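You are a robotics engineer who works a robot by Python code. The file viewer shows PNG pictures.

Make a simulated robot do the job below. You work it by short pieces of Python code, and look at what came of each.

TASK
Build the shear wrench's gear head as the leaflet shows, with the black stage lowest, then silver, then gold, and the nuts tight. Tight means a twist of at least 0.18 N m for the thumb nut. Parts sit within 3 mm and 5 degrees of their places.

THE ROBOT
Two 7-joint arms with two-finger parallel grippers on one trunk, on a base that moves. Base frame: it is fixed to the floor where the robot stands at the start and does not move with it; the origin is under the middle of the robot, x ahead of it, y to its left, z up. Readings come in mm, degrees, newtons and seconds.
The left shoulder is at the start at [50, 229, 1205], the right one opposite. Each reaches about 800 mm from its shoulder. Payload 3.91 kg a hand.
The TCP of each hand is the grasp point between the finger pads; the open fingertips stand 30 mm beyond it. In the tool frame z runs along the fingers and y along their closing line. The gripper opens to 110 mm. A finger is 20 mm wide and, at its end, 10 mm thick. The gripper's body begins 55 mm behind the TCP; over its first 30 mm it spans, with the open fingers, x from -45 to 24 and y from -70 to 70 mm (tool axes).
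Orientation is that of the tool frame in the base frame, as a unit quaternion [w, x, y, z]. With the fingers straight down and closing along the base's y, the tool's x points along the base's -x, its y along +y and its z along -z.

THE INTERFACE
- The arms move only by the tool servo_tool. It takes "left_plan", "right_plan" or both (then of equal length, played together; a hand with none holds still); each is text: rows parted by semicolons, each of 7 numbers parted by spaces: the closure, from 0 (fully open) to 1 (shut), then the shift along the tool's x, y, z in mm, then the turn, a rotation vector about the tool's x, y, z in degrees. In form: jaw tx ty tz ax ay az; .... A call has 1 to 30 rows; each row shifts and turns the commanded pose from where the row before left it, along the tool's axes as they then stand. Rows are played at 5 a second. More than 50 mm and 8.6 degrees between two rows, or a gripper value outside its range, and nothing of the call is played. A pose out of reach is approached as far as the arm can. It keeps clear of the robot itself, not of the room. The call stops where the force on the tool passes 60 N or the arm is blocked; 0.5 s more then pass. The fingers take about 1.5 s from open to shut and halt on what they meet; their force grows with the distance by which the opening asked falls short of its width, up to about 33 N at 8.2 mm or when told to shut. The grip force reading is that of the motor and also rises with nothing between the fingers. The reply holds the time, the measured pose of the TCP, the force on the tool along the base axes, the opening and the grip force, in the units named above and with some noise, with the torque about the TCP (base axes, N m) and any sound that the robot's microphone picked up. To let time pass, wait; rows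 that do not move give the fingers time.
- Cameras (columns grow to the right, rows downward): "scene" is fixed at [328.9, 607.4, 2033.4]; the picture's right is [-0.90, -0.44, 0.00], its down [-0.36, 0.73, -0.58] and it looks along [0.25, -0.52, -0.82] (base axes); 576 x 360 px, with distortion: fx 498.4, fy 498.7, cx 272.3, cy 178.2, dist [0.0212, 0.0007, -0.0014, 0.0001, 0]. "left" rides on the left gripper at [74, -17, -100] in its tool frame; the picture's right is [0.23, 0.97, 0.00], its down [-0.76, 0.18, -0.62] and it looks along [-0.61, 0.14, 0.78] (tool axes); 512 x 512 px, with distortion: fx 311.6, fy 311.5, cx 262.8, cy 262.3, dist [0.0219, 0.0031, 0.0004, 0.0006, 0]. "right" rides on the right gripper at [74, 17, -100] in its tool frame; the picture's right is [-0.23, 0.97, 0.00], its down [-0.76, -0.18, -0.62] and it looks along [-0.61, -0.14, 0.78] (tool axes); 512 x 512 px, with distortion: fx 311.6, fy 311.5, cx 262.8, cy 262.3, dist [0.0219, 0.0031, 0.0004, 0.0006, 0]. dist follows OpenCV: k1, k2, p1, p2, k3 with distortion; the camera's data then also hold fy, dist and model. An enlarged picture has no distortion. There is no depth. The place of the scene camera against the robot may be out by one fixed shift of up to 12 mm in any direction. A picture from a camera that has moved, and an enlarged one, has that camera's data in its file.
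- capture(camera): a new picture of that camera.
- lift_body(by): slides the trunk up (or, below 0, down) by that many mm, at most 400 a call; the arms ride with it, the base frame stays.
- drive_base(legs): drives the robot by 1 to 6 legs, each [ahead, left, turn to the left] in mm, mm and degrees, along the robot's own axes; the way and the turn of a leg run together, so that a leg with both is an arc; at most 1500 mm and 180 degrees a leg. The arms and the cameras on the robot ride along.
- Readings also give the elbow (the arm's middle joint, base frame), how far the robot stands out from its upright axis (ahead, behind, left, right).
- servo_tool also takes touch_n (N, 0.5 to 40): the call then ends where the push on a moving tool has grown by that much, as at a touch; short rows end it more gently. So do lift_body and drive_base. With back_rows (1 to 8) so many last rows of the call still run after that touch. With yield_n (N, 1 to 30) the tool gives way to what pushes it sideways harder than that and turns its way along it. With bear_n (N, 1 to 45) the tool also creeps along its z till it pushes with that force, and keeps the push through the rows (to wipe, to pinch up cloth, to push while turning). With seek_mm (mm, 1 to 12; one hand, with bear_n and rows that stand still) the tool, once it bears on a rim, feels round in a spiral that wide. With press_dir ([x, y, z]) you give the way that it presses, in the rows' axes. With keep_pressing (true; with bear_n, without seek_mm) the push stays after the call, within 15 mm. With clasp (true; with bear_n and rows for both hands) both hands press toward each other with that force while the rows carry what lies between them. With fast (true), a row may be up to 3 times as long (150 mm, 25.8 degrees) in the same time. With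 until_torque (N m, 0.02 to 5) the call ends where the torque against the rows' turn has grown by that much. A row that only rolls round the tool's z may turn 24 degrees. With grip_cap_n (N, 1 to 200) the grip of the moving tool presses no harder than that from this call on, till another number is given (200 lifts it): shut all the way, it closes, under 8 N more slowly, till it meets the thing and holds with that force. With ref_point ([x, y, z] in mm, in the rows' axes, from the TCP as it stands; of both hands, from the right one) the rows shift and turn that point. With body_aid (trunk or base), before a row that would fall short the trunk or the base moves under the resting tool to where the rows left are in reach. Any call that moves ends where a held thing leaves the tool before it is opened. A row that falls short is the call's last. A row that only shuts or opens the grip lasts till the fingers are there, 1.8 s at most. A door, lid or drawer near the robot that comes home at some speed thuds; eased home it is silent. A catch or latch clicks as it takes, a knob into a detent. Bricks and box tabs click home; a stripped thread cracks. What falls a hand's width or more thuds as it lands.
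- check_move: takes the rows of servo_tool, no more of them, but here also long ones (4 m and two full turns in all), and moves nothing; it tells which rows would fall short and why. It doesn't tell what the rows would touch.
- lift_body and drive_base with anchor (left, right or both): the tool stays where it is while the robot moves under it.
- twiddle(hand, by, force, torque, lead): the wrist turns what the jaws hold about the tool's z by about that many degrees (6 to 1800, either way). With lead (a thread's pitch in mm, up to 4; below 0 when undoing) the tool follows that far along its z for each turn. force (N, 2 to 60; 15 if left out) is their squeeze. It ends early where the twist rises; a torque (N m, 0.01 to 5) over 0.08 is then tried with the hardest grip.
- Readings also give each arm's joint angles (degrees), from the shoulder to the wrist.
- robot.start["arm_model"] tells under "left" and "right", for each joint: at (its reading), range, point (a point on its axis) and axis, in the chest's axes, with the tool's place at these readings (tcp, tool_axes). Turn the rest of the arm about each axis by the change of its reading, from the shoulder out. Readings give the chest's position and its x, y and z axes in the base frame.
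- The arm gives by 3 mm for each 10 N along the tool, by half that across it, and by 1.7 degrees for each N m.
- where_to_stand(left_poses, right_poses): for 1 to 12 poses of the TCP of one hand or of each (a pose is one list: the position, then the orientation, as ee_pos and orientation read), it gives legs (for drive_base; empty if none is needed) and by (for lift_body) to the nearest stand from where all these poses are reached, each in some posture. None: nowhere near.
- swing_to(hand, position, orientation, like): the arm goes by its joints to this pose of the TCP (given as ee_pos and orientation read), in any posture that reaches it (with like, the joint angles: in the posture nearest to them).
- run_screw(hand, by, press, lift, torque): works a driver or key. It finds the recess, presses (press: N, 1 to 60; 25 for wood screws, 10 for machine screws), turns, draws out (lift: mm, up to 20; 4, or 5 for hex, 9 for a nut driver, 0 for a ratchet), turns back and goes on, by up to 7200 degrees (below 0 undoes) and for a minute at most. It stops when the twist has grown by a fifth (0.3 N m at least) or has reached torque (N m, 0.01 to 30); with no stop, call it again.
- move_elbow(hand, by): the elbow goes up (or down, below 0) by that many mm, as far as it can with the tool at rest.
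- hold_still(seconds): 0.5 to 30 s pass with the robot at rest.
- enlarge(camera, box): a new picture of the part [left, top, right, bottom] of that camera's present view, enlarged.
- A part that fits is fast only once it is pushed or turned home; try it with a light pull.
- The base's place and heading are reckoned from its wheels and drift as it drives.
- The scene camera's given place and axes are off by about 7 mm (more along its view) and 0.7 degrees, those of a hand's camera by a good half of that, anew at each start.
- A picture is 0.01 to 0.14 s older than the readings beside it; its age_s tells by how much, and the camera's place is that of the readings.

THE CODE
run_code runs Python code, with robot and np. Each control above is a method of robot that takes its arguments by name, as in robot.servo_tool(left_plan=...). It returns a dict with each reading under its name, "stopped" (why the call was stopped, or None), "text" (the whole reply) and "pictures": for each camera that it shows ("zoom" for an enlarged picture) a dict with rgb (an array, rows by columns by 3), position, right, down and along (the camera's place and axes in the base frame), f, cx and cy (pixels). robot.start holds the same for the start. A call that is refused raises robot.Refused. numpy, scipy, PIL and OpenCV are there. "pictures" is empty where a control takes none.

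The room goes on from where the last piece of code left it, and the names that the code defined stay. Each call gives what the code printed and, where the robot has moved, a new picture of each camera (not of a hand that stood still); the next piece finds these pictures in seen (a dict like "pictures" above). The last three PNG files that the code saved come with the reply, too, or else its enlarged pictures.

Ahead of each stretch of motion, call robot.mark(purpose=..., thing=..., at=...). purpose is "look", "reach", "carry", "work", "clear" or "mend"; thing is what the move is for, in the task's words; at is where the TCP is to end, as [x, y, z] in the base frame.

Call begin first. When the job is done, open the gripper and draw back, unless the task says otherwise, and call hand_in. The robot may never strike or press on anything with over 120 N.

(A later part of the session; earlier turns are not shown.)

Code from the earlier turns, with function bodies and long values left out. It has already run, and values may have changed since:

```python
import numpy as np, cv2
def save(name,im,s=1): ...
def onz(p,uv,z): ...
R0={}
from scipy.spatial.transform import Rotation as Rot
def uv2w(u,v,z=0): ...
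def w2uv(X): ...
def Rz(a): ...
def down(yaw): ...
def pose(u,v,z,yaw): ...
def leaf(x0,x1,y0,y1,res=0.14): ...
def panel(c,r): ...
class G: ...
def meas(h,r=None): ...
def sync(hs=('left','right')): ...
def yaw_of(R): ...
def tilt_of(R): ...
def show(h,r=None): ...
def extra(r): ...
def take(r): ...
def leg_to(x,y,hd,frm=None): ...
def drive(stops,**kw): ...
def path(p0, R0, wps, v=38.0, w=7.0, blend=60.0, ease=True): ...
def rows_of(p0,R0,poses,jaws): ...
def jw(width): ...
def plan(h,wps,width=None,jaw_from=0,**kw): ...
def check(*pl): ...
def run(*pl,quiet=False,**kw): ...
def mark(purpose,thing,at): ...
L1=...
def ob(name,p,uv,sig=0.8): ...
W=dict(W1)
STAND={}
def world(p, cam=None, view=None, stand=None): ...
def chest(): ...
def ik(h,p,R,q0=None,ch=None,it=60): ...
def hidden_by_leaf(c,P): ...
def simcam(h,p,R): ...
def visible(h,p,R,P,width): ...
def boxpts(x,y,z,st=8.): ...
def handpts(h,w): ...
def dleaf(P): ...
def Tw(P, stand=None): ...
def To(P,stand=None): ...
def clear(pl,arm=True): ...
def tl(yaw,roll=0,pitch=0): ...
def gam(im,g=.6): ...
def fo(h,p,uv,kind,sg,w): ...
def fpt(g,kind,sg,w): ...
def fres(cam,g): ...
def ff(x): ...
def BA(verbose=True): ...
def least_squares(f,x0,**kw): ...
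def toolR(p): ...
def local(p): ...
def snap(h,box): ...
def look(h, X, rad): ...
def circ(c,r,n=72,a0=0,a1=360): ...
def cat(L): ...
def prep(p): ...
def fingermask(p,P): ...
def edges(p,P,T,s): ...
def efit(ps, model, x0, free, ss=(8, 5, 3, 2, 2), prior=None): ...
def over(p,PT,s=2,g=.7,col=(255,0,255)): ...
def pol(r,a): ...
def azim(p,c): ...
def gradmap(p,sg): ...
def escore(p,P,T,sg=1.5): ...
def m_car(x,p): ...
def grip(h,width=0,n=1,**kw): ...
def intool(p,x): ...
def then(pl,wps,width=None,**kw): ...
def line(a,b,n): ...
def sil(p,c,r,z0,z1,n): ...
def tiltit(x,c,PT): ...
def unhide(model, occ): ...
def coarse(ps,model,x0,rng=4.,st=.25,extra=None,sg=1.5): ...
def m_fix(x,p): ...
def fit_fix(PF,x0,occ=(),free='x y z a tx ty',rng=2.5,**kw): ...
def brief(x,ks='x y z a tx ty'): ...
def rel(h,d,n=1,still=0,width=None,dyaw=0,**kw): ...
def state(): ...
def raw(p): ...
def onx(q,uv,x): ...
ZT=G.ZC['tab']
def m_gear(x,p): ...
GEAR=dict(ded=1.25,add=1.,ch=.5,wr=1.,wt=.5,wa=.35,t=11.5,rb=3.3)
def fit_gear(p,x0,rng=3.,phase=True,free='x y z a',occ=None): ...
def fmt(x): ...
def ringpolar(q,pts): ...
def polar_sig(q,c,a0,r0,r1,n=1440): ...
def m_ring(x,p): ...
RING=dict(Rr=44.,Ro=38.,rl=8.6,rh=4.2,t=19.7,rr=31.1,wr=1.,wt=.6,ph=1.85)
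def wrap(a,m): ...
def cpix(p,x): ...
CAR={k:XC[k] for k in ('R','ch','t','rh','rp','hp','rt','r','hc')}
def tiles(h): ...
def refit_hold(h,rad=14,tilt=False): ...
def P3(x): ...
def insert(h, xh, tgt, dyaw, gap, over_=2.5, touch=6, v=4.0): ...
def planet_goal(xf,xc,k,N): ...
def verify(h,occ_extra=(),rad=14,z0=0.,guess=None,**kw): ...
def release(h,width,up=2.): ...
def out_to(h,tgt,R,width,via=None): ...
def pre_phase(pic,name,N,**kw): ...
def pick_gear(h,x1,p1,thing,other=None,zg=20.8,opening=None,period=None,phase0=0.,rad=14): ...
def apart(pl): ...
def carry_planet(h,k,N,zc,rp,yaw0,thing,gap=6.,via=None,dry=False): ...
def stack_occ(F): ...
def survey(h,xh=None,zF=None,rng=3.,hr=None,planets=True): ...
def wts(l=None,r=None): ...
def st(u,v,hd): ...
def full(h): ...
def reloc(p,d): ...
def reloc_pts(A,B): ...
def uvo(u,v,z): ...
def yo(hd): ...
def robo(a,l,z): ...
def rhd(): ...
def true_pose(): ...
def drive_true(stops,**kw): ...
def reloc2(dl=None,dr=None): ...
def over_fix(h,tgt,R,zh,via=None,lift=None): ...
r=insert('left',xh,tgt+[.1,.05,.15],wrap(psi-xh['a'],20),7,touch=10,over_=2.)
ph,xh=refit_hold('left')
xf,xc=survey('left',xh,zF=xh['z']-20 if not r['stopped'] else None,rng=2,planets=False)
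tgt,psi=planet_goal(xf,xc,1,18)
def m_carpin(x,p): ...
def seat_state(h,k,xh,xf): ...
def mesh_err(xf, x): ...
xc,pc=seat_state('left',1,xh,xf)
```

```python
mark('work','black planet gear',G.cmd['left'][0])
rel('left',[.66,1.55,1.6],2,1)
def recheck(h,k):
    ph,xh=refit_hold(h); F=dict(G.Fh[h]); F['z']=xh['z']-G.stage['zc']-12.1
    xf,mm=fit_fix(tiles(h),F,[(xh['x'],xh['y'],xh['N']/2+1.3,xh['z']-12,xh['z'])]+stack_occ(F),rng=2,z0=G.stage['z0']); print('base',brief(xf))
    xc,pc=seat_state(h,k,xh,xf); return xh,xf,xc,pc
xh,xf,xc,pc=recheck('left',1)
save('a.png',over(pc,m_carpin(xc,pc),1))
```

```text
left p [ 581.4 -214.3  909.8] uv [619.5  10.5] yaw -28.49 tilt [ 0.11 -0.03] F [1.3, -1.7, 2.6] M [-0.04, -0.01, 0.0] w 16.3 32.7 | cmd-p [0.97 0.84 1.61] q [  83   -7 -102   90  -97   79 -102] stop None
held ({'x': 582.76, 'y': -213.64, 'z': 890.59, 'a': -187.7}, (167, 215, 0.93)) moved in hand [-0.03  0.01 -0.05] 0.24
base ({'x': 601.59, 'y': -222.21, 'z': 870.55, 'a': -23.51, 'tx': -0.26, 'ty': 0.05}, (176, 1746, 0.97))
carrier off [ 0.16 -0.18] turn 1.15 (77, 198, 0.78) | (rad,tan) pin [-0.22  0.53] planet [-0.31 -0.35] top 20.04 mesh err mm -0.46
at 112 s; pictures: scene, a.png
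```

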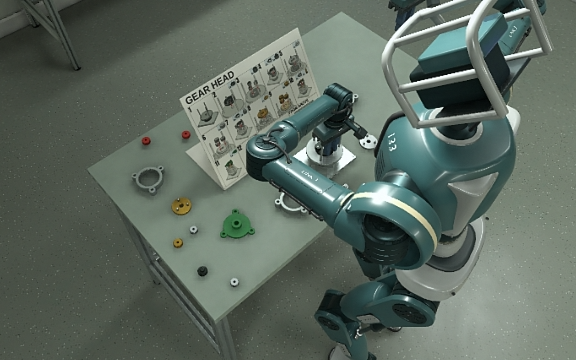

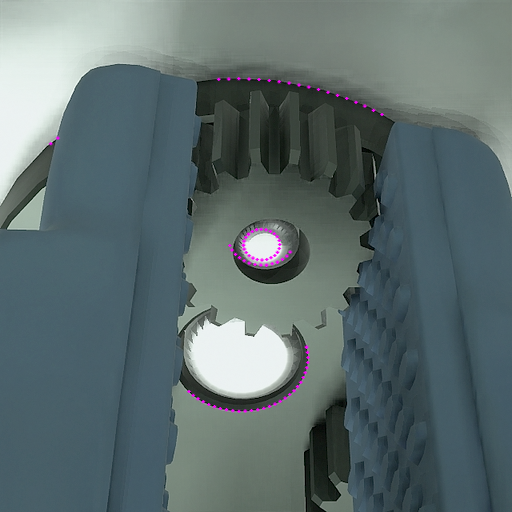

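```python
G.stage['placed']=[0,1,2]; G.Fh['left']=dict(xf,z=871.)
p0,R0_=G.cmd['left']; p1_=p0+[-.28,-.64,.4]
cA=To(np.array([629.4,-74.3,841.8])); aA=36.52-STAND[G.stand][2]; tg=np.r_[cA[:2],ZT+36.4+45]
mark('clear','black planet gear',p0+[0,0,90])
run(dict(h='left',poses=[(p1_,R0_)]*3,jaws=[1,1,jw(27)]),quiet=True)
pl=plan('left',[(np.r_[p1_[:2],998],R0_)],v=28,ease=False)
pl=then(pl,[(np.r_[p1_[:2]+[8,95],1006],down(10)),(tg+[0,0,45],down(aA)),(tg,down(aA))],width=96,blend=30); clear(pl); check(pl)
mark('reach','ring gear',tg-[0,0,45]); run(pl)
p1=look('left',cA,56)
def fit_ring(p,x0,rng=4.,da=(-2,-1,0,1,2),m=m_ring):
    x0=dict(x0,_az={}); x=coarse(p,m,dict(x0,teeth=0),rng,.25,[dict(a=x0['a']+d) for d in da]) if m is m_ring else x0
    x=efit(p,m,x,'x y z a',(6,4,3)); x['teeth']=1; return efit(p,m,x,'x y z a',(2,2))
x1=fit_ring(p1,dict(RING,x=cA[0],y=cA[1],z=cA[2],a=aA)); print(brief(x1),intool(p1,x1),yaw_of(p1['Rt']))
print(fmt(efit(p1,m_ring,x1,'x y z a Ro rl rh t ph rr wr',(2,2))))
save('a.png',over(p1,m_ring(x1,p1),1.5,1))
```

```text
left clear: hand-leaflet 115 arm-leaflet 208 hand-base 0 ik err 0.1 q [  83.   26. -104.  116. -104.   78.  -45.]
left 16 rows: every row is in reach
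left p [622.9 -44.2 899.4] uv [596.7 184. ] yaw 34.19 tilt [-0.14  0.08] F [1.0, 0.4, 0.6] M [-0.02, 0.01, -0.04] w 96.8 0.1 | cmd-p [-1.37  0.72  3.36] q [  82   25 -104  115 -104   78  -46] stop None
({'x': 622.48, 'y': -43.1, 'z': 843.19, 'a': 34.62}, (404, 409, 0.96)) [-1.03 -0.31 59.57] 34.563893382992084
{'Rr': 44.0, 'Ro': 37.99, 'rl': 8.7, 'rh': 4.37, 't': 20.64, 'rr': 31.17, 'wr': 0.76, 'wt': 0.6, 'ph': 1.94, 'x': 622.47, 'y': -43.1, 'z': 843.17, 'a': 34.62, 'teeth': 1, '_q': (404, 409, 0.96)}
at 116 s; pictures: scene, left, a.png
```

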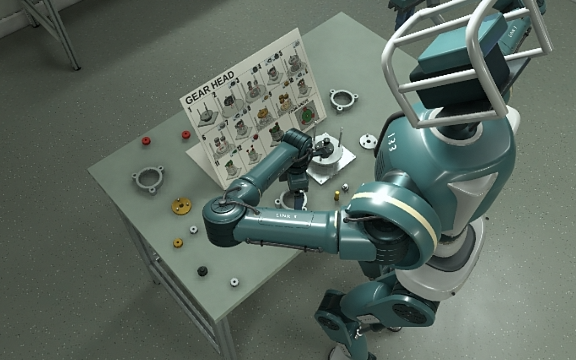

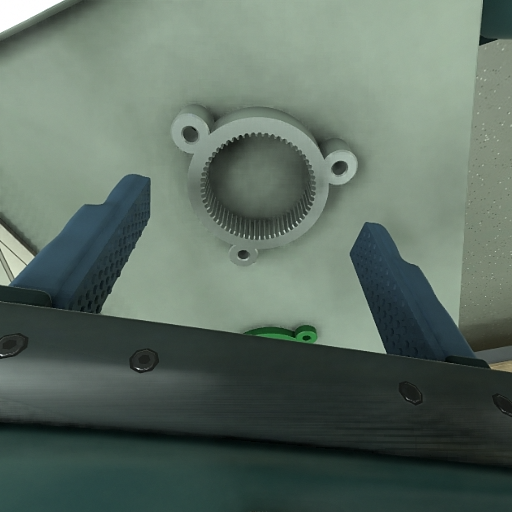

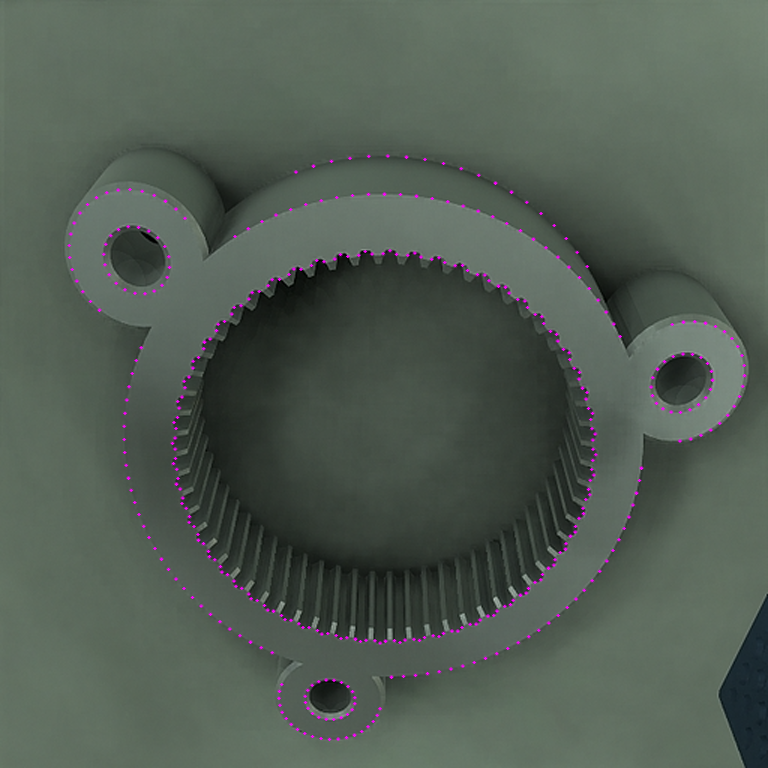

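```python
RING.update(Ro=38.,rl=8.7,rh=4.35,t=20.6,rr=31.15,wr=.8,ph=1.95)
def pick_ring(h,x1,p1,off=0.,fwd=.8):
    dy=wrap(x1['a']-off-yaw_of(p1['Rt']),120); R=Rz(dy)@G.cmd[h][1]; g=P3(x1)+[0,0,15.5]-R[:,0]*fwd
    mark('reach','ring gear',g); run(plan(h,[(g+[0,0,24],R),(g,R)],width=88,v=18,blend=8),quiet=True); grip(h)
    p3=look(h,P3(x1),56); x4=fit_ring(p3,x1,2,(0,))
    G.hold[h]=dict(x=x4,t=intool(p3,x4),a=x4['a']-yaw_of(p3['Rt']),m=m_ring); print('in hand',brief(x4),G.hold[h]['t'],round(G.hold[h]['a'],2))
    return p3,x4
def carry_ring(h,yaw0,thick=20.6,gap=7.,via=None,thing='ring gear',zfin=0):
    F=G.Fh[h]; H=G.hold[h]; yw=yaw0+wrap(F['a']-H['a']-yaw0,120); R=down(yw)
    tcp=np.array([F['x'],F['y'],G.F['z']+85+gap+thick])-R@H['t']; p0,R0=G.cmd[h]
    d=p0[:2]-tcp[:2]; n=np.linalg.norm(d)
    wp=([(p0+[0,0,70],R0)] if p0[2]<950 else [])+(via or [(np.r_[tcp[:2]+d/n*125,tcp[2]+14],Rz(wrap(yaw_of(R0)-yw,360)*.3)@R)])+[(tcp+[0,0,14],R)]
    pl=then(plan(h,wp,blend=25),[(tcp,R)],v=8,ease=False); clear(pl); apart(pl); check(pl); print('yaw',yw)
    mark('carry',thing,tcp-[0,0,85+gap-zfin]); run(pl)
p3,x4=pick_ring('left',x1,p1)
carry_ring('left',-23)
ph,xh=refit_hold('left',56,tilt=True)
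def ring_occ(x,t=20.6): return [(*(P3(x)+pol(44,x['a']+120*k))[:2],9.8,x['z']-t,x['z']) for k in range(3)]+[(*(P3(x)+pol(34,a))[:2],5.5,x['z']-t,x['z']) for a in range(0,360,10)]
T=tiles('left'); xf,mm=fit_fix(T,G.Fh['left'],ring_occ(xh)+stack_occ(G.Fh['left']),rng=3); print('base',brief(xf),P3(xf)-P3(xh),xf['a']-xh['a'])
pa=local(snap('left',[90,0,430,340]))
save('a.png',over(pa,cat([m_ring(xh,pa),mm(xf,pa)]),2))
```

```text
left p [623.9 -42.1 857. ] uv [596.9 186.4] yaw 34.08 tilt [-0.11 -0.03] F [-0.11, -0.02, 0.34] M [0.03, 0.12, 0.02] w 75.7 32.4 | cmd-p [-0.76 -0.55  1.69] q [  78   24 -108  111 -110   73  -46] stop None
in hand ({'x': 622.72, 'y': -43.06, 'z': 842.38, 'a': 34.53}, (392, 409, 0.92)) [ 0.54 -0.08 16.31] 0.19
left clear: hand-leaflet 126 arm-leaflet 209 hand-base 14 ik err 0.1 q [  92.   -7.  -94.   89.  -88.   85. -100.]
hands apart 203
left 14 rows: every row is in reach
yaw -23.6982723114634
left p [ 601.6 -222.4  997.5] uv [641.3  10.2] yaw -23.32 tilt [-0.02 -0.11] F [-0.8, 0.0, -3.6] M [-0.02, 0.0, 0.0] w 75.7 32.6 | cmd-p [0.52 0.05 2.41] q [  91   -7  -94   89  -89   86 -100] stop None
held ({'x': 601.61, 'y': -222.19, 'z': 983.62, 'a': -23.04}, (396, 409, 0.96)) moved in hand [-0.02  0.03 -0.02] -0.02
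  tilt ({'x': 601.6, 'y': -222.16, 'z': 983.66, 'a': -23.1, 'tx': -0.16, 'ty': 0.14}, (396, 409, 0.97))
base ({'x': 601.87, 'y': -222.66, 'z': 871.87, 'a': -23.39, 'tx': -0.15, 'ty': 0.08}, (221, 1320, 0.91)) [   0.26   -0.47 -111.75] -0.3526005107968082
at 122 s; pictures: scene, left, a.png
```

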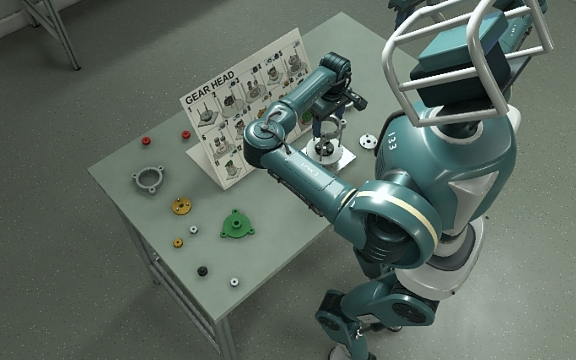

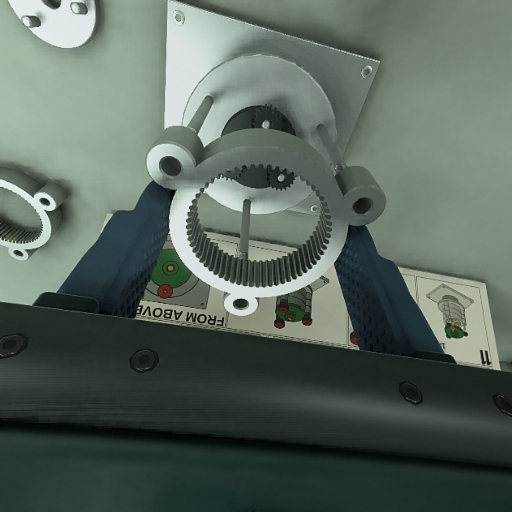

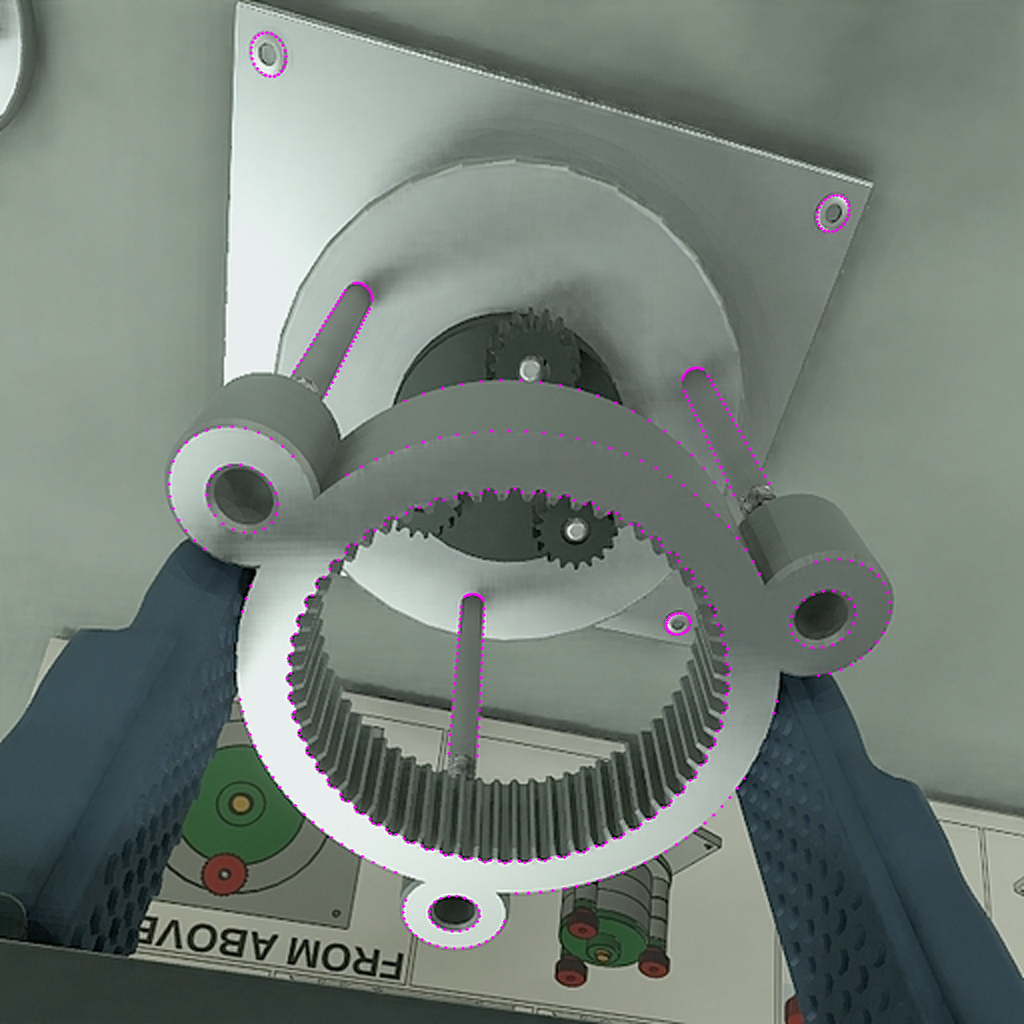

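```python
def axis_at(xf,hh): return P3(xf)+Rot.from_rotvec(np.radians([xf['tx'],xf['ty'],0])).apply([0,0,hh])
def thread(h,xh,xf,stop_h,thick=20.6,dyaw_extra=0.,touch=12):
    p0,R=G.cmd[h]; dy=wrap(xf['a']-xh['a'],120)+dyaw_extra; R1=Rz(dy)@R; hh=xh['z']-xf['z']
    a=axis_at(xf,hh)-Rz(dy)@(P3(xh)-p0); gap=hh-thick-85; print('shift',(a-p0).round(2),'turn %.2f gap %.1f'%(dy,gap))
    pl=dict(h=h,poses=[(a-[0,0,gap*.2],R1),(a-[0,0,gap*.55],R1)],jaws=[G.jaw[h]]*2)
    pl=then(pl,[(a-[0,0,gap+5],R1)],v=3,ease=False); pl=then(pl,[(a-[0,0,hh-thick-stop_h],R1)],v=20,ease=False)
    pl['poses']+=[pl['poses'][-1]]*2; pl['jaws']+=[pl['jaws'][-1]]*2
    return run(pl,touch_n=touch)
G.Fh['left']=dict(xf)
r=thread('left',xh,xf,23.)
def ring_state(h,hh,planets=True):
    ph,xh=refit_hold(h,56); F=dict(G.Fh[h]); F['z']=xh['z']-hh; S=G.stage
    xf,mm=fit_fix(tiles(h),F,ring_occ(xh)+stack_occ(F),rng=2,z0=S['z0']); print('base',brief(xf),'ring off',(P3(xh)-axis_at(xf,xh['z']-xf['z'])).round(2),'top %.2f turn %.2f'%(xh['z']-xf['z'],wrap(xh['a']-xf['a'],120)))
    PT=[]
    if planets:
        pc=look(h,P3(xf)+[0,0,S['zc']+12],36); N=S['N']
        for k in range(3):
            th=xf['a']+60+120*k; t=axis_at(xf,S['zc']+12)+pol(S['CAR']['rp'],th)
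            try:
                x=fit_gear(pc,dict(GEAR,N=N,x=t[0],y=t[1],z=t[2],a=th-1.05*60/N),1.4,True,'x y a',occ=ring_occ(xh))
                print(' planet',k,'(rad,tan)',(Rz(-th)@(P3(x)-t))[:2].round(2),'mesh to base %.2f to ring %.2f'%(mesh_err(xf,x),mesh_err(xh,x)),x['_q']); PT.append(x['_m'](x,pc)); G.sv['planets'][k]=x
            except Exception as e: print(' planet',k,e)
        save('a.png',over(pc,cat(PT),1.6))
    return xh,xf
if not r['stopped']: xh,xf=ring_state('left',43.6)
```

```text
shift [ 0.41 -0.18 -0.  ] turn -0.35 gap 6.1
left p [ 602.6 -222.   928. ] uv [642.1  10.9] yaw -23.90 tilt [0. 0.] F [0.24, 0.22, -3.36] M [0.03, 0.01, 0.0] w 75.7 33.3 | cmd-p [-0.07 -0.53  3.76] q [  84   -8 -100   86  -95   80 -101] stop None
held ({'x': 602.01, 'y': -222.35, 'z': 915.41, 'a': -23.57}, (372, 409, 0.93)) moved in hand [-0.03  0.04  0.04] -0.03
base ({'x': 601.58, 'y': -223.16, 'z': 872.2, 'a': -23.43, 'tx': -0.13, 'ty': 0.16}, (167, 1314, 0.98)) ring off [0.31 0.71 0.  ] top 43.21 turn -0.14
 planet 0 (rad,tan) [-0.46  0.07] mesh to base 0.03 to ring -0.31 (215, 215, 0.96)
 planet 1 (rad,tan) [-0.17 -0.48] mesh to base -0.65 to ring 0.34 (62, 64, 0.92)
 planet 2 (rad,tan) [-0.29  0.21] mesh to base 0.33 to ring -0.12 (198, 199, 0.93)
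at 125 s; pictures: scene, left, a.png
```

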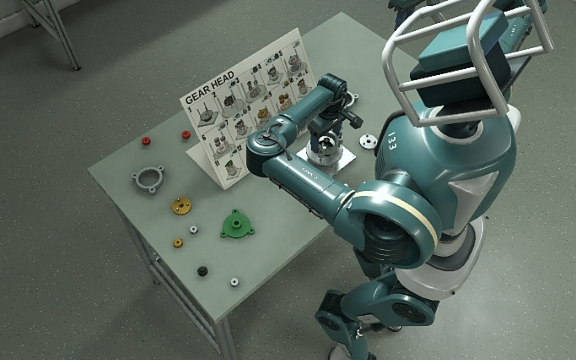

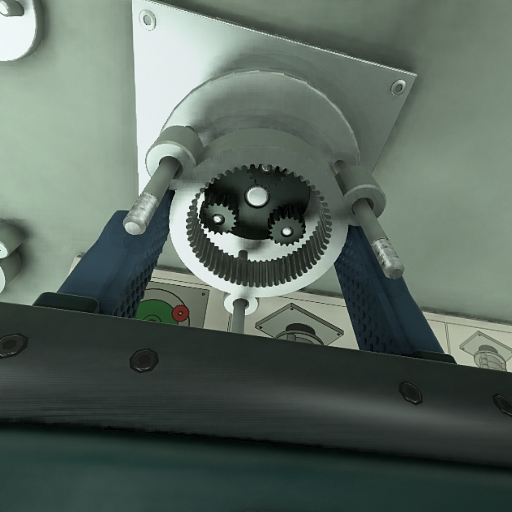

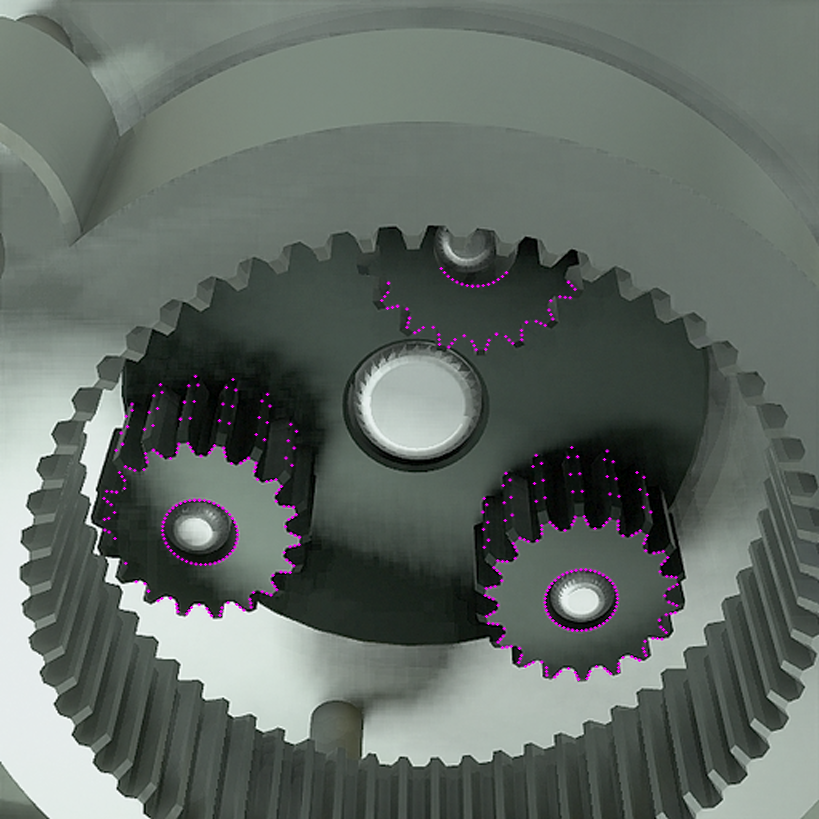

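```python
tgt=P3(xh)+[-.12,-.3,0]; tgt[2]=xf['z']+20.6
r=insert('left',xh,tgt,0.,2.5,touch=12,over_=3.,v=3.)
xh,xf=ring_state('left',20.6 if not r['stopped'] else 40)
```

```text
shift [ -0.12  -0.3  -22.61] turn 0.00
left p [ 602.6 -224.1  906.5] uv [642.9   9. ] yaw -23.90 tilt [0. 0.] F [0.19, 0.87, 4.92] M [-0.15, 0.24, -0.08] w 75.7 32.5 | cmd-p [-0.19  1.27 -0.35] q [  82   -8 -103   85  -97   78 -102] stop None
held ({'x': 601.89, 'y': -222.64, 'z': 889.87, 'a': -23.59}, (373, 409, 0.93)) moved in hand [ 0.    0.04 -0.03] -0.03
base ({'x': 601.82, 'y': -222.38, 'z': 869.31, 'a': -23.41, 'tx': -0.13, 'ty': 0.09}, (164, 1410, 0.95)) ring off [ 0.04 -0.3   0.  ] top 20.56 turn -0.18
 planet 0 (rad,tan) [-0.46  0.06] mesh to base 0.02 to ring 0.36 (196, 196, 0.95)
 planet 1 (rad,tan) [-0.16 -0.46] mesh to base -0.64 to ring -0.75 (153, 154, 0.88)
 planet 2 (rad,tan) [-0.28  0.21] mesh to base 0.30 to ring 0.35 (206, 206, 0.99)
at 128 s; pictures: scene, left, a.png
```

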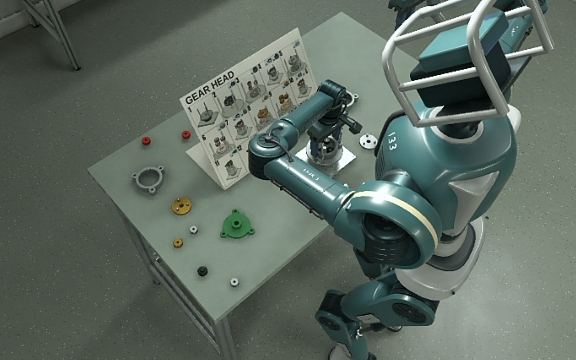

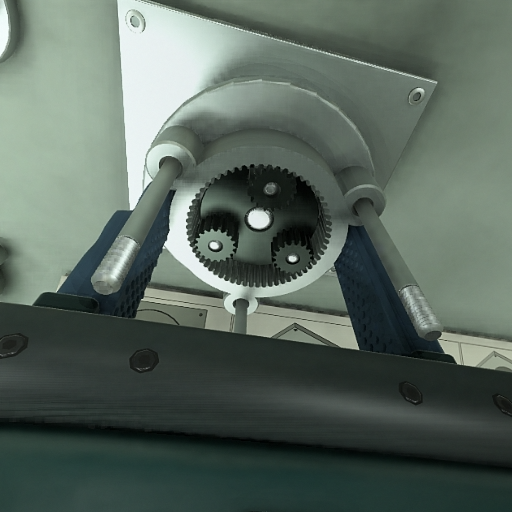

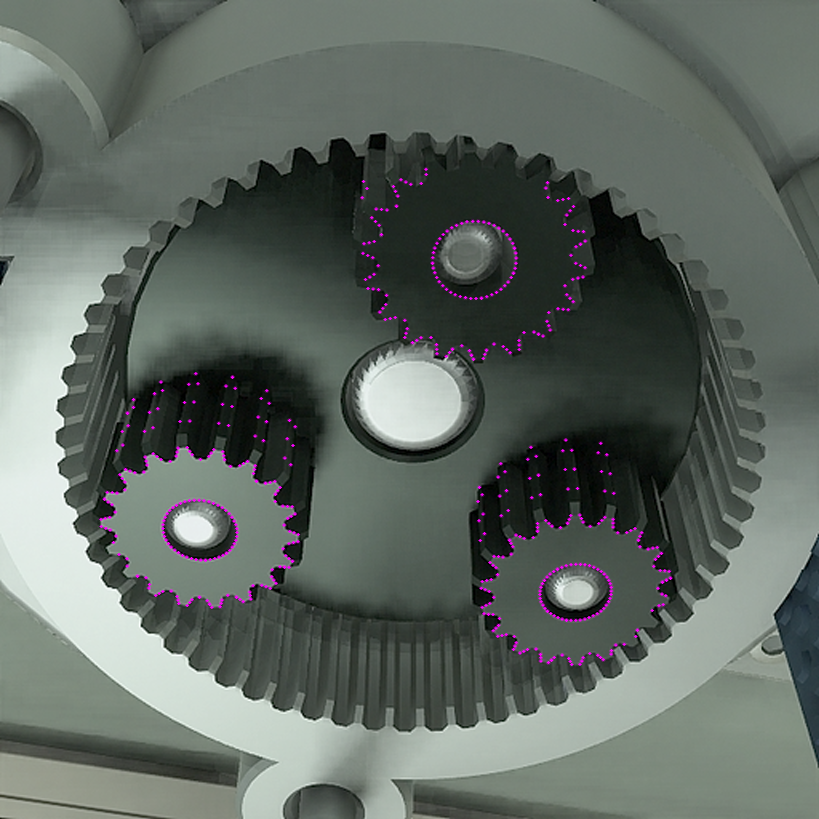

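```python
def sun_phase(xf,planets,Ns):
    # tooth direction of the sun, against the base, that suits the three planets best
    z=[]
    for x in planets.values():
        d=P3(x)-P3(xf); th=np.degrees(np.arctan2(d[1],d[0])); arc=np.pi/2-np.radians(x['a']-th-180)*x['N']/2
        z.append(wrap(th+np.degrees(arc/(Ns/2))-xf['a'],360/Ns))
    m=np.degrees(np.angle(np.exp(1j*np.radians(z)*Ns).sum()))/Ns; print('sun phases',np.round(z,2),m); return m
G.sunph=sun_phase(xf,G.sv['planets'],24); G.Fh['left']=dict(xf,z=871.)
c=To(W['blksun']); tg=np.r_[c[:2],ZT+12+31.5+38]
mark('clear','ring gear',G.cmd['left'][0]+[0,0,90])
release('left',86,up=3)
pl=out_to('left',tg,down(-24),34); clear(pl); check(pl)
mark('reach','black sun gear',tg-[0,0,38]); run(pl)
c=np.r_[c[:2],ZT+12.]; p1=look('left',c+[0,0,2],20)
SUN=dict(GEAR,rb=0,rs=6.,hs=7.5,cs=1.)
x1=fit_gear(p1,dict(SUN,N=24,x=c[0],y=c[1],z=c[2],a=0.),4); print(brief(x1),intool(p1,x1),yaw_of(p1['Rt']))
x2=efit(p1,m_gear,x1,'x y z a rs hs cs t',(4,3,2,2)); print(fmt(x2))
save('a.png',over(p1,m_gear(x2,p1),1.6,.5))
```

```text
sun phases [-4.25 -6.73 -3.9 ] -4.9173019682042876
left clear: hand-leaflet 125 arm-leaflet 187 hand-base 0 ik err 0.3 q [  84.   68. -103.  101.  -96.   72. -161.]
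left 20 rows: every row is in reach
left p [751.1 248.2 901.1] uv [610.5 503. ] yaw -23.90 tilt [0.02 0.11] F [-0.2, 0.7, -0.6] M [-0.02, 0.04, -0.01] w 33.9 0.1 | cmd-p [0.6  0.39 1.76] q [  81   67 -101  101  -97   73 -161] stop None
({'x': 753.84, 'y': 249.38, 'z': 834.19, 'a': -8.09}, (298, 307, 0.83)) [-1.84  1.39 68.66] -23.792339725661176
{'ded': 1.22, 'add': 0.87, 'ch': 0.5, 'wr': 0.86, 'wt': 0.25, 'wa': 0.44, 't': 12.02, 'rb': 0, 'rs': 5.98, 'hs': 7.66, 'cs': 0.98, 'N': 24, 'x': 753.87, 'y': 249.37, 'z': 834.11, 'a': -8.09, '_k': -5, '_q': (299, 307, 0.85)}
at 134 s; pictures: scene, left, a.png
```

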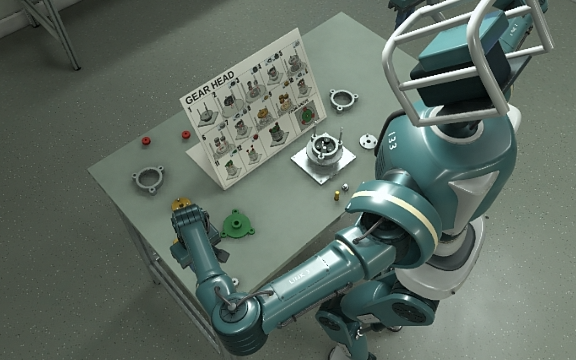

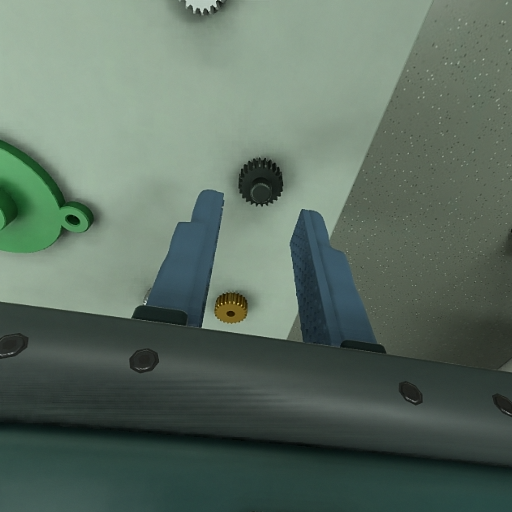

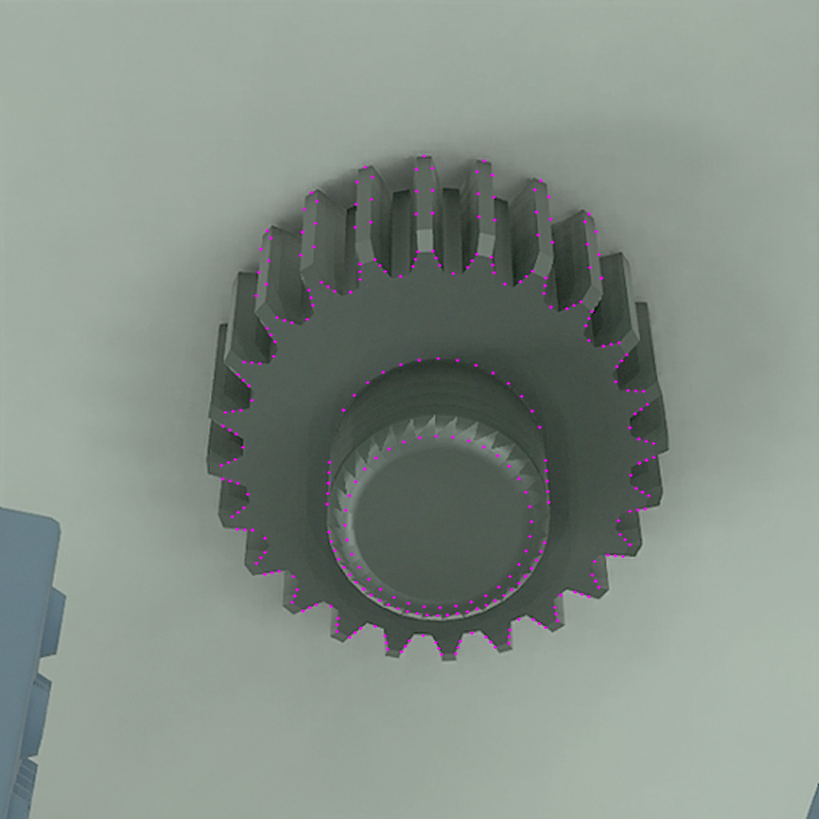

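```python
SUN.update(t=12.,hs=7.7,cs=1.1)
x1=dict(x2,cs=1.1)
p3,x4=pick_gear('left',x1,p1,'black sun gear',zg=31.3,opening=24,phase0=G.sunph,rad=17)
def carry_sun(h,yaw0,thing,gap=6.,via=None):
    F=G.Fh[h]; H=G.hold[h]; N=H['x']['N']; yw=yaw0+wrap(F['a']+G.sunph-H['a']-yaw0,360/N); R=down(yw)
    tcp=np.array([F['x'],F['y'],G.F['z']+G.stage['zc']+12])-R@H['t']
    p0,R0=G.cmd[h]; zt=G.F['z']+85+H['t'][2]+12+14; d=p0[:2]-tcp[:2]; n=np.linalg.norm(d)
    wp=[(p0+[0,0,60],R0)]+(via or [(np.r_[tcp[:2]+d/n*85,zt+5],R)])+[(np.r_[tcp[:2],zt+8],R),(np.r_[tcp[:2],zt-12],R)]
    pl=then(plan(h,wp,blend=30),[(tcp+[0,0,12.6+gap],R)],v=22); clear(pl); apart(pl); check(pl); print('yaw',yw)
    mark('carry',thing,tcp); run(pl)
def sun_state(h,hh,rng=3):
    ph,xh=refit_hold(h,17); F=dict(G.Fh[h]); F['z']=G.F['z'] if hh is None else xh['z']-hh; S=G.stage; N=S['N']
    occ=[(xh['x'],xh['y'],xh['N']/2+1.3,xh['z']-12,xh['z'])]
    xf,mm=fit_fix(tiles(h),F,occ+stack_occ(F),rng=rng,z0=S['z0']); print('base',brief(xf),'sun off',(P3(xh)-axis_at(xf,xh['z']-xf['z'])).round(2),'top %.2f phase %.2f'%(xh['z']-xf['z'],wrap(xh['a']-xf['a']-G.sunph,360/xh['N'])))
    pc=look(h,P3(xf)+[0,0,S['zc']+12],36); PT=[]; G.sv['planets']={}
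    rg=dict(x=xf['x'],y=xf['y'],z=xf['z']+S['zc']+12.6,a=xf['a'])
    for k in range(3):
        th=xf['a']+60+120*k; t=axis_at(xf,S['zc']+12)+pol(S['CAR']['rp'],th)
        try:
            x=fit_gear(pc,dict(GEAR,N=N,x=t[0],y=t[1],z=t[2],a=th-1.05*60/N),1.2,True,'x y a',occ=occ+ring_occ(rg,5))
            print(' planet',k,'(rad,tan)',(Rz(-th)@(P3(x)-t))[:2].round(2),'mesh to base %.2f'%mesh_err(xf,x),x['_q']); PT.append(x['_m'](x,pc)); G.sv['planets'][k]=x
        except Exception as e: print(' planet',k,'hidden')
    save('a.png',over(pc,cat(PT+[m_gear(xh,pc)]),1.5))
    return xh,xf
G.stage.update(z0=21.,occ=[(38,0,20.6)])
def stack_occ(F):
    L=[(F['x'],F['y'],r_,F['z']+a,F['z']+b) for r_,a,b in G.stage['occ']]
    if G.stage['z0']>0: L+=[(*(P3(F)+pol(44,F['a']+120*k))[:2],10,F['z'],F['z']+G.stage['z0']-.4) for k in range(3)]
    return L
carry_sun('left',-23.5,'black sun gear')
xh,xf=sun_state('left',None)
```

```text
left p [755.2 247.6 863.9] uv [614.6 503.9] yaw -18.53 tilt [-0.11  0.02] F [0.34, -0.38, 0.05] M [-0.01, -0.01, -0.02] w 10.6 32.5 | cmd-p [-1.33  1.77  1.51] q [  81   64 -106   97  -98   67 -156] stop None
in hand ({'x': 753.15, 'y': 249.62, 'z': 834.25, 'a': -7.76}, (140, 307, 0.82)) [ 0.74 -0.03 31.17] -4.43
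left clear: hand-leaflet 130 arm-leaflet 192 hand-base 0 ik err 0.3 q [  87.   -7. -100.   88.  -93.   80. -101.]
hands apart 203
left 21 rows: every row is in reach
yaw -23.88809183386482
left p [ 602.7 -222.2  939.6] uv [642.3  10.8] yaw -24.13 tilt [-0.22  0.05] F [-0.5, 0.0, -0.3] M [-0.03, -0.03, 0.04] w 10.6 33.5 | cmd-p [-0.2  -0.45  1.17] q [  86   -8 -100   87  -93   80 -101] stop None
held ({'x': 601.63, 'y': -222.29, 'z': 909.64, 'a': -13.42}, (134, 307, 0.76)) moved in hand [ 0.01 -0.02 -0.04] -0.07
base ({'x': 601.32, 'y': -223.49, 'z': 871.62, 'a': -23.37, 'tx': -0.09, 'ty': 0.12}, (218, 1728, 0.89)) sun off [0.23 1.14 0.  ] top 38.02 phase -0.13
 planet 0 (rad,tan) [-0.49  0.06] mesh to base -0.02 (21, 104, 0.81)
 planet 1 (rad,tan) [-0.17 -0.44] mesh to base -0.61 (152, 158, 0.86)
 planet 2 (rad,tan) [-0.26  0.17] mesh to base 0.24 (93, 168, 0.96)
at 140 s; pictures: scene, left, a.png
```

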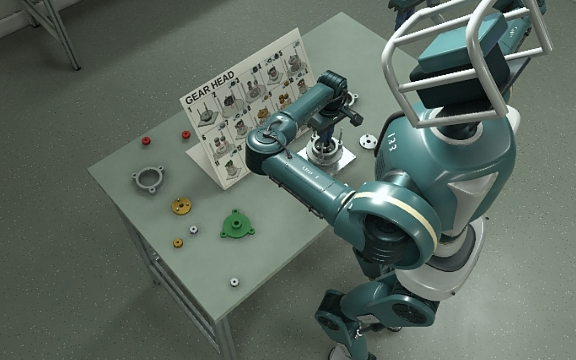

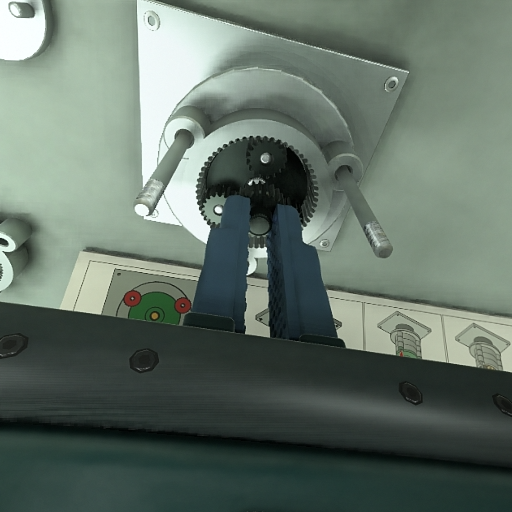

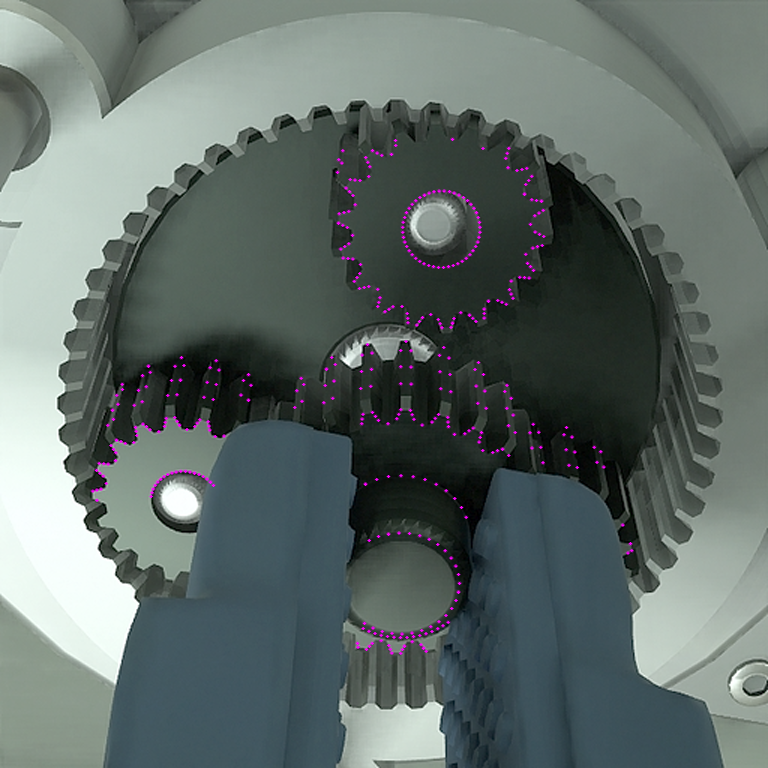

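```python
G.Fh['left']=dict(xf)
rel('left',[-.2,-1.1,-4.6],2,1,dyaw=.13)
xh,xf=sun_state('left',33.4,1.5)
```

```text
left p [ 601.7 -224.6  934.1] uv [642.2   8.2] yaw -23.65 tilt [-0.11  0.02] F [0.0, -0.2, -0.3] M [-0.02, 0.0, 0.01] w 10.6 32.9 | cmd-p [0.6  0.85 2.07] q [  86   -8 -101   86  -93   80 -101] stop None
held ({'x': 601.42, 'y': -223.48, 'z': 905.07, 'a': -12.81}, (130, 307, 0.73)) moved in hand [ 0.03 -0.03 -0.07] 0.01
base ({'x': 601.16, 'y': -223.47, 'z': 871.61, 'a': -23.33, 'tx': -0.21, 'ty': 0.09}, (211, 1698, 0.85)) sun off [ 0.21 -0.14  0.  ] top 33.46 phase 0.44
 planet 0 (rad,tan) [-0.44  0.06] mesh to base 0.09 (23, 119, 1.0)
 planet 1 (rad,tan) [-0.18 -0.45] mesh to base -0.64 (147, 153, 0.84)
 planet 2 (rad,tan) [-0.24  0.21] mesh to base 0.27 (73, 160, 0.95)
at 141 s; pictures: scene, left, a.png
```

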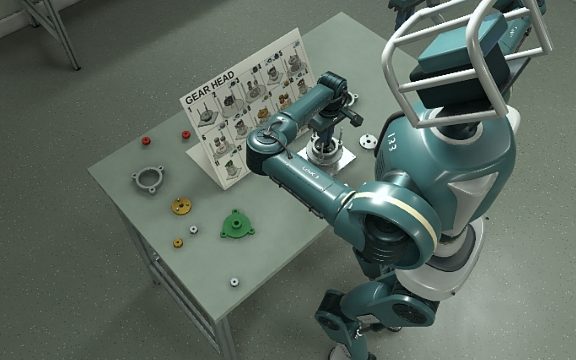

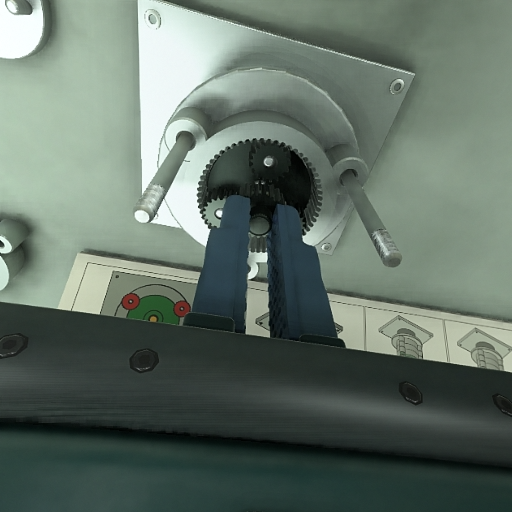

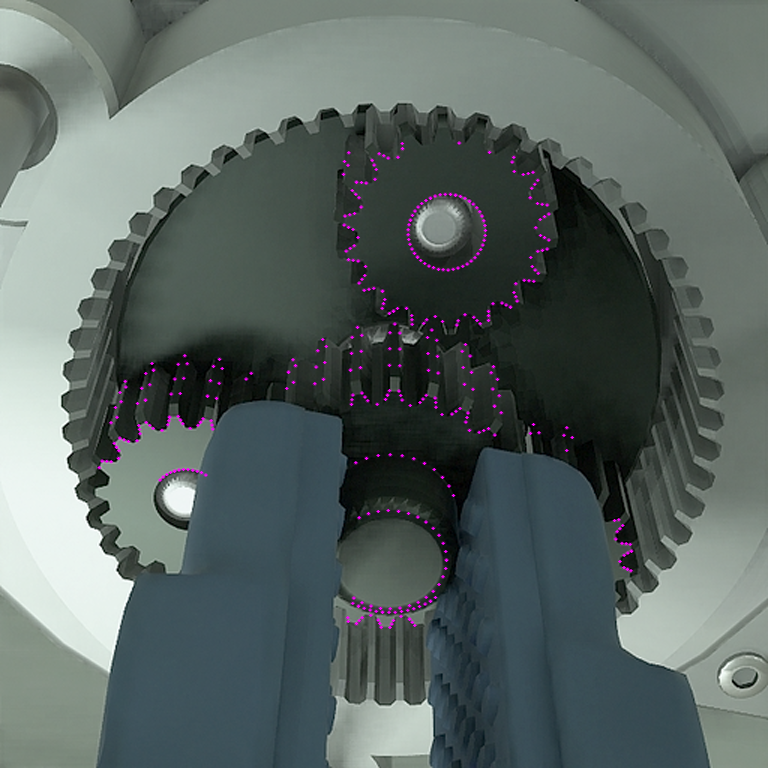

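```python
tgt=np.r_[xh['x']-.15,xh['y']+.25,xf['z']+20]
r=insert('left',xh,tgt,-.2,1.,touch=7,over_=1.3,v=2.)
xh,xf=sun_state('left',20. if not r['stopped'] else 31,2)
```

```text
shift [ -0.15   0.25 -13.46] turn -0.20
left p [ 601.6 -224.2  921.2] uv [642.    8.5] yaw -24.24 tilt [-0.09  0.14] F [-0.02, 0.47, 5.62] M [0.04, 0.0, 0.02] w 10.6 32.8 | cmd-p [0.55 0.69 0.21] q [  85   -8 -102   86  -94   79 -102] stop None
held ({'x': 601.26, 'y': -223.14, 'z': 890.38, 'a': -13.49}, (112, 307, 0.68)) moved in hand [ 0.07 -0.03 -0.14] -0.09
base ({'x': 601.61, 'y': -222.68, 'z': 869.56, 'a': -23.43, 'tx': -0.15, 'ty': 0.13}, (223, 1668, 0.88)) sun off [-0.39 -0.51  0.  ] top 20.82 phase -0.14
 planet 0 hidden
 planet 1 (rad,tan) [-0.17 -0.45] mesh to base -0.64 (142, 148, 0.8)
 planet 2 (rad,tan) [0.2  0.25] mesh to base 0.37 (21, 169, 0.81)
at 143 s; pictures: scene, left, a.png
```

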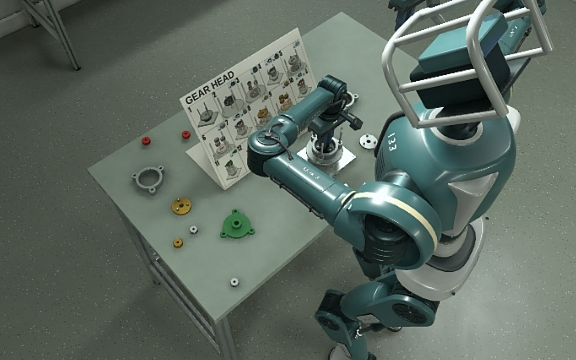

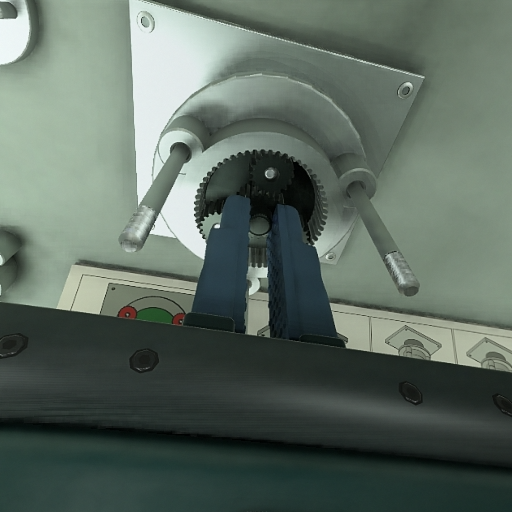

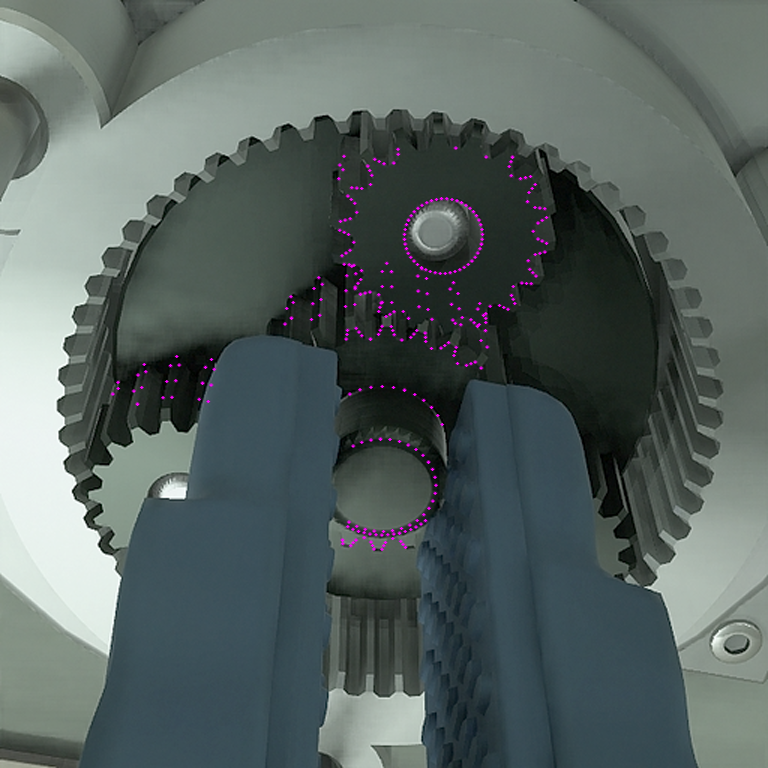

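```python
CARS=dict(CAR,rp=19.5); CARG=dict(CAR,rp=18.)
def fit_car(p,x0,rng=3.,das=(-4,-2,0,2,4),free='x y z a',m=m_car):
    x0=dict(x0,_az={}); x=coarse(p,m,x0,rng,.25,[dict(a=x0['a']+d) for d in das]); x=efit(p,m,x,'x y a',(6,4)); return efit(p,m,x,free,(4,3,2,2))
q=world(R0['sil']); q['h']='scene'; c=W['silcar']
xs0=fit_car(q,dict(CARS,x=c[0],y=c[1],z=c[2],a=0.),1.,np.arange(-60,60,4.),'x y a rp R'); print(fmt(xs0))
q2=world(L1['gold']); q2['h']='scene'; c=W['goldcar']
xg0=fit_car(q2,dict(CARG,x=c[0],y=c[1],z=c[2],a=0.),1.,np.arange(-60,60,4.),'x y a rp R'); print(fmt(xg0))
aS=xs0['a']-STAND[G.stand][2]; yw=-23+wrap(aS-60+23,60); print('pick yaw',yw,'place',[G.F['a']+d for d in (0,60,-60) if abs(wrap(aS-yw-60+d,120))<1])
c=To(W['silcar']); tg=np.r_[c[:2],ZT+32.5+40]
mark('clear','black sun gear',G.cmd['left'][0]+[0,0,80])
release('left',22,up=2)
pl=out_to('left',tg,down(yw),72,via=[(np.r_[G.cmd['left'][0][:2]+[-65,-80],1008],down(yw))]); clear(pl); apart(pl); check(pl)
save('a.png',np.hstack([over(q,m_car(xs0,q),1),over(q2,m_car(xg0,q2),1)]))
```

```text
{'R': 27.27, 'ch': 0.52, 't': 8.0, 'rh': 6.86, 'rp': 19.5, 'hp': 11.18, 'rt': 1.75, 'r': 3.01, 'hc': 0.9, 'x': 515.73, 'y': -374.17, 'z': 829.08, 'a': -56.4, '_q': (324, 342, 0.67)}
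{'R': 27.41, 'ch': 0.52, 't': 8.0, 'rh': 6.86, 'rp': 18.0, 'hp': 11.18, 'rt': 1.75, 'r': 3.01, 'hc': 0.9, 'x': 906.07, 'y': 78.96, 'z': 829.08, 'a': -31.12, '_q': (336, 342, 0.86)}
pick yaw 1.44285553673231 place [np.float64(-23.605149415532658)]
left clear: hand-leaflet 134 arm-leaflet 182 hand-base 0 ik err 146.4 q [  63.  -23.  -93.   77. -114.   90.  -67.]
hands apart 79
left 12 rows: left hand would fall short: row 8, 9, 10, 11 (row 8: joint 2 at its end (1 is at the shoulder); short by 18.0 mm and 2.0 degrees; no clear posture reaches the last pose from here; it does with the base -71.0 mm ahead and -71.0 to the left; it does with the tool turned by [-15.0, 0.0, 0.0] degrees about the base axes; with body_aid the robot looks for a place from which the rows are in reach)
at 144 s; pictures: scene, left, a.png
```

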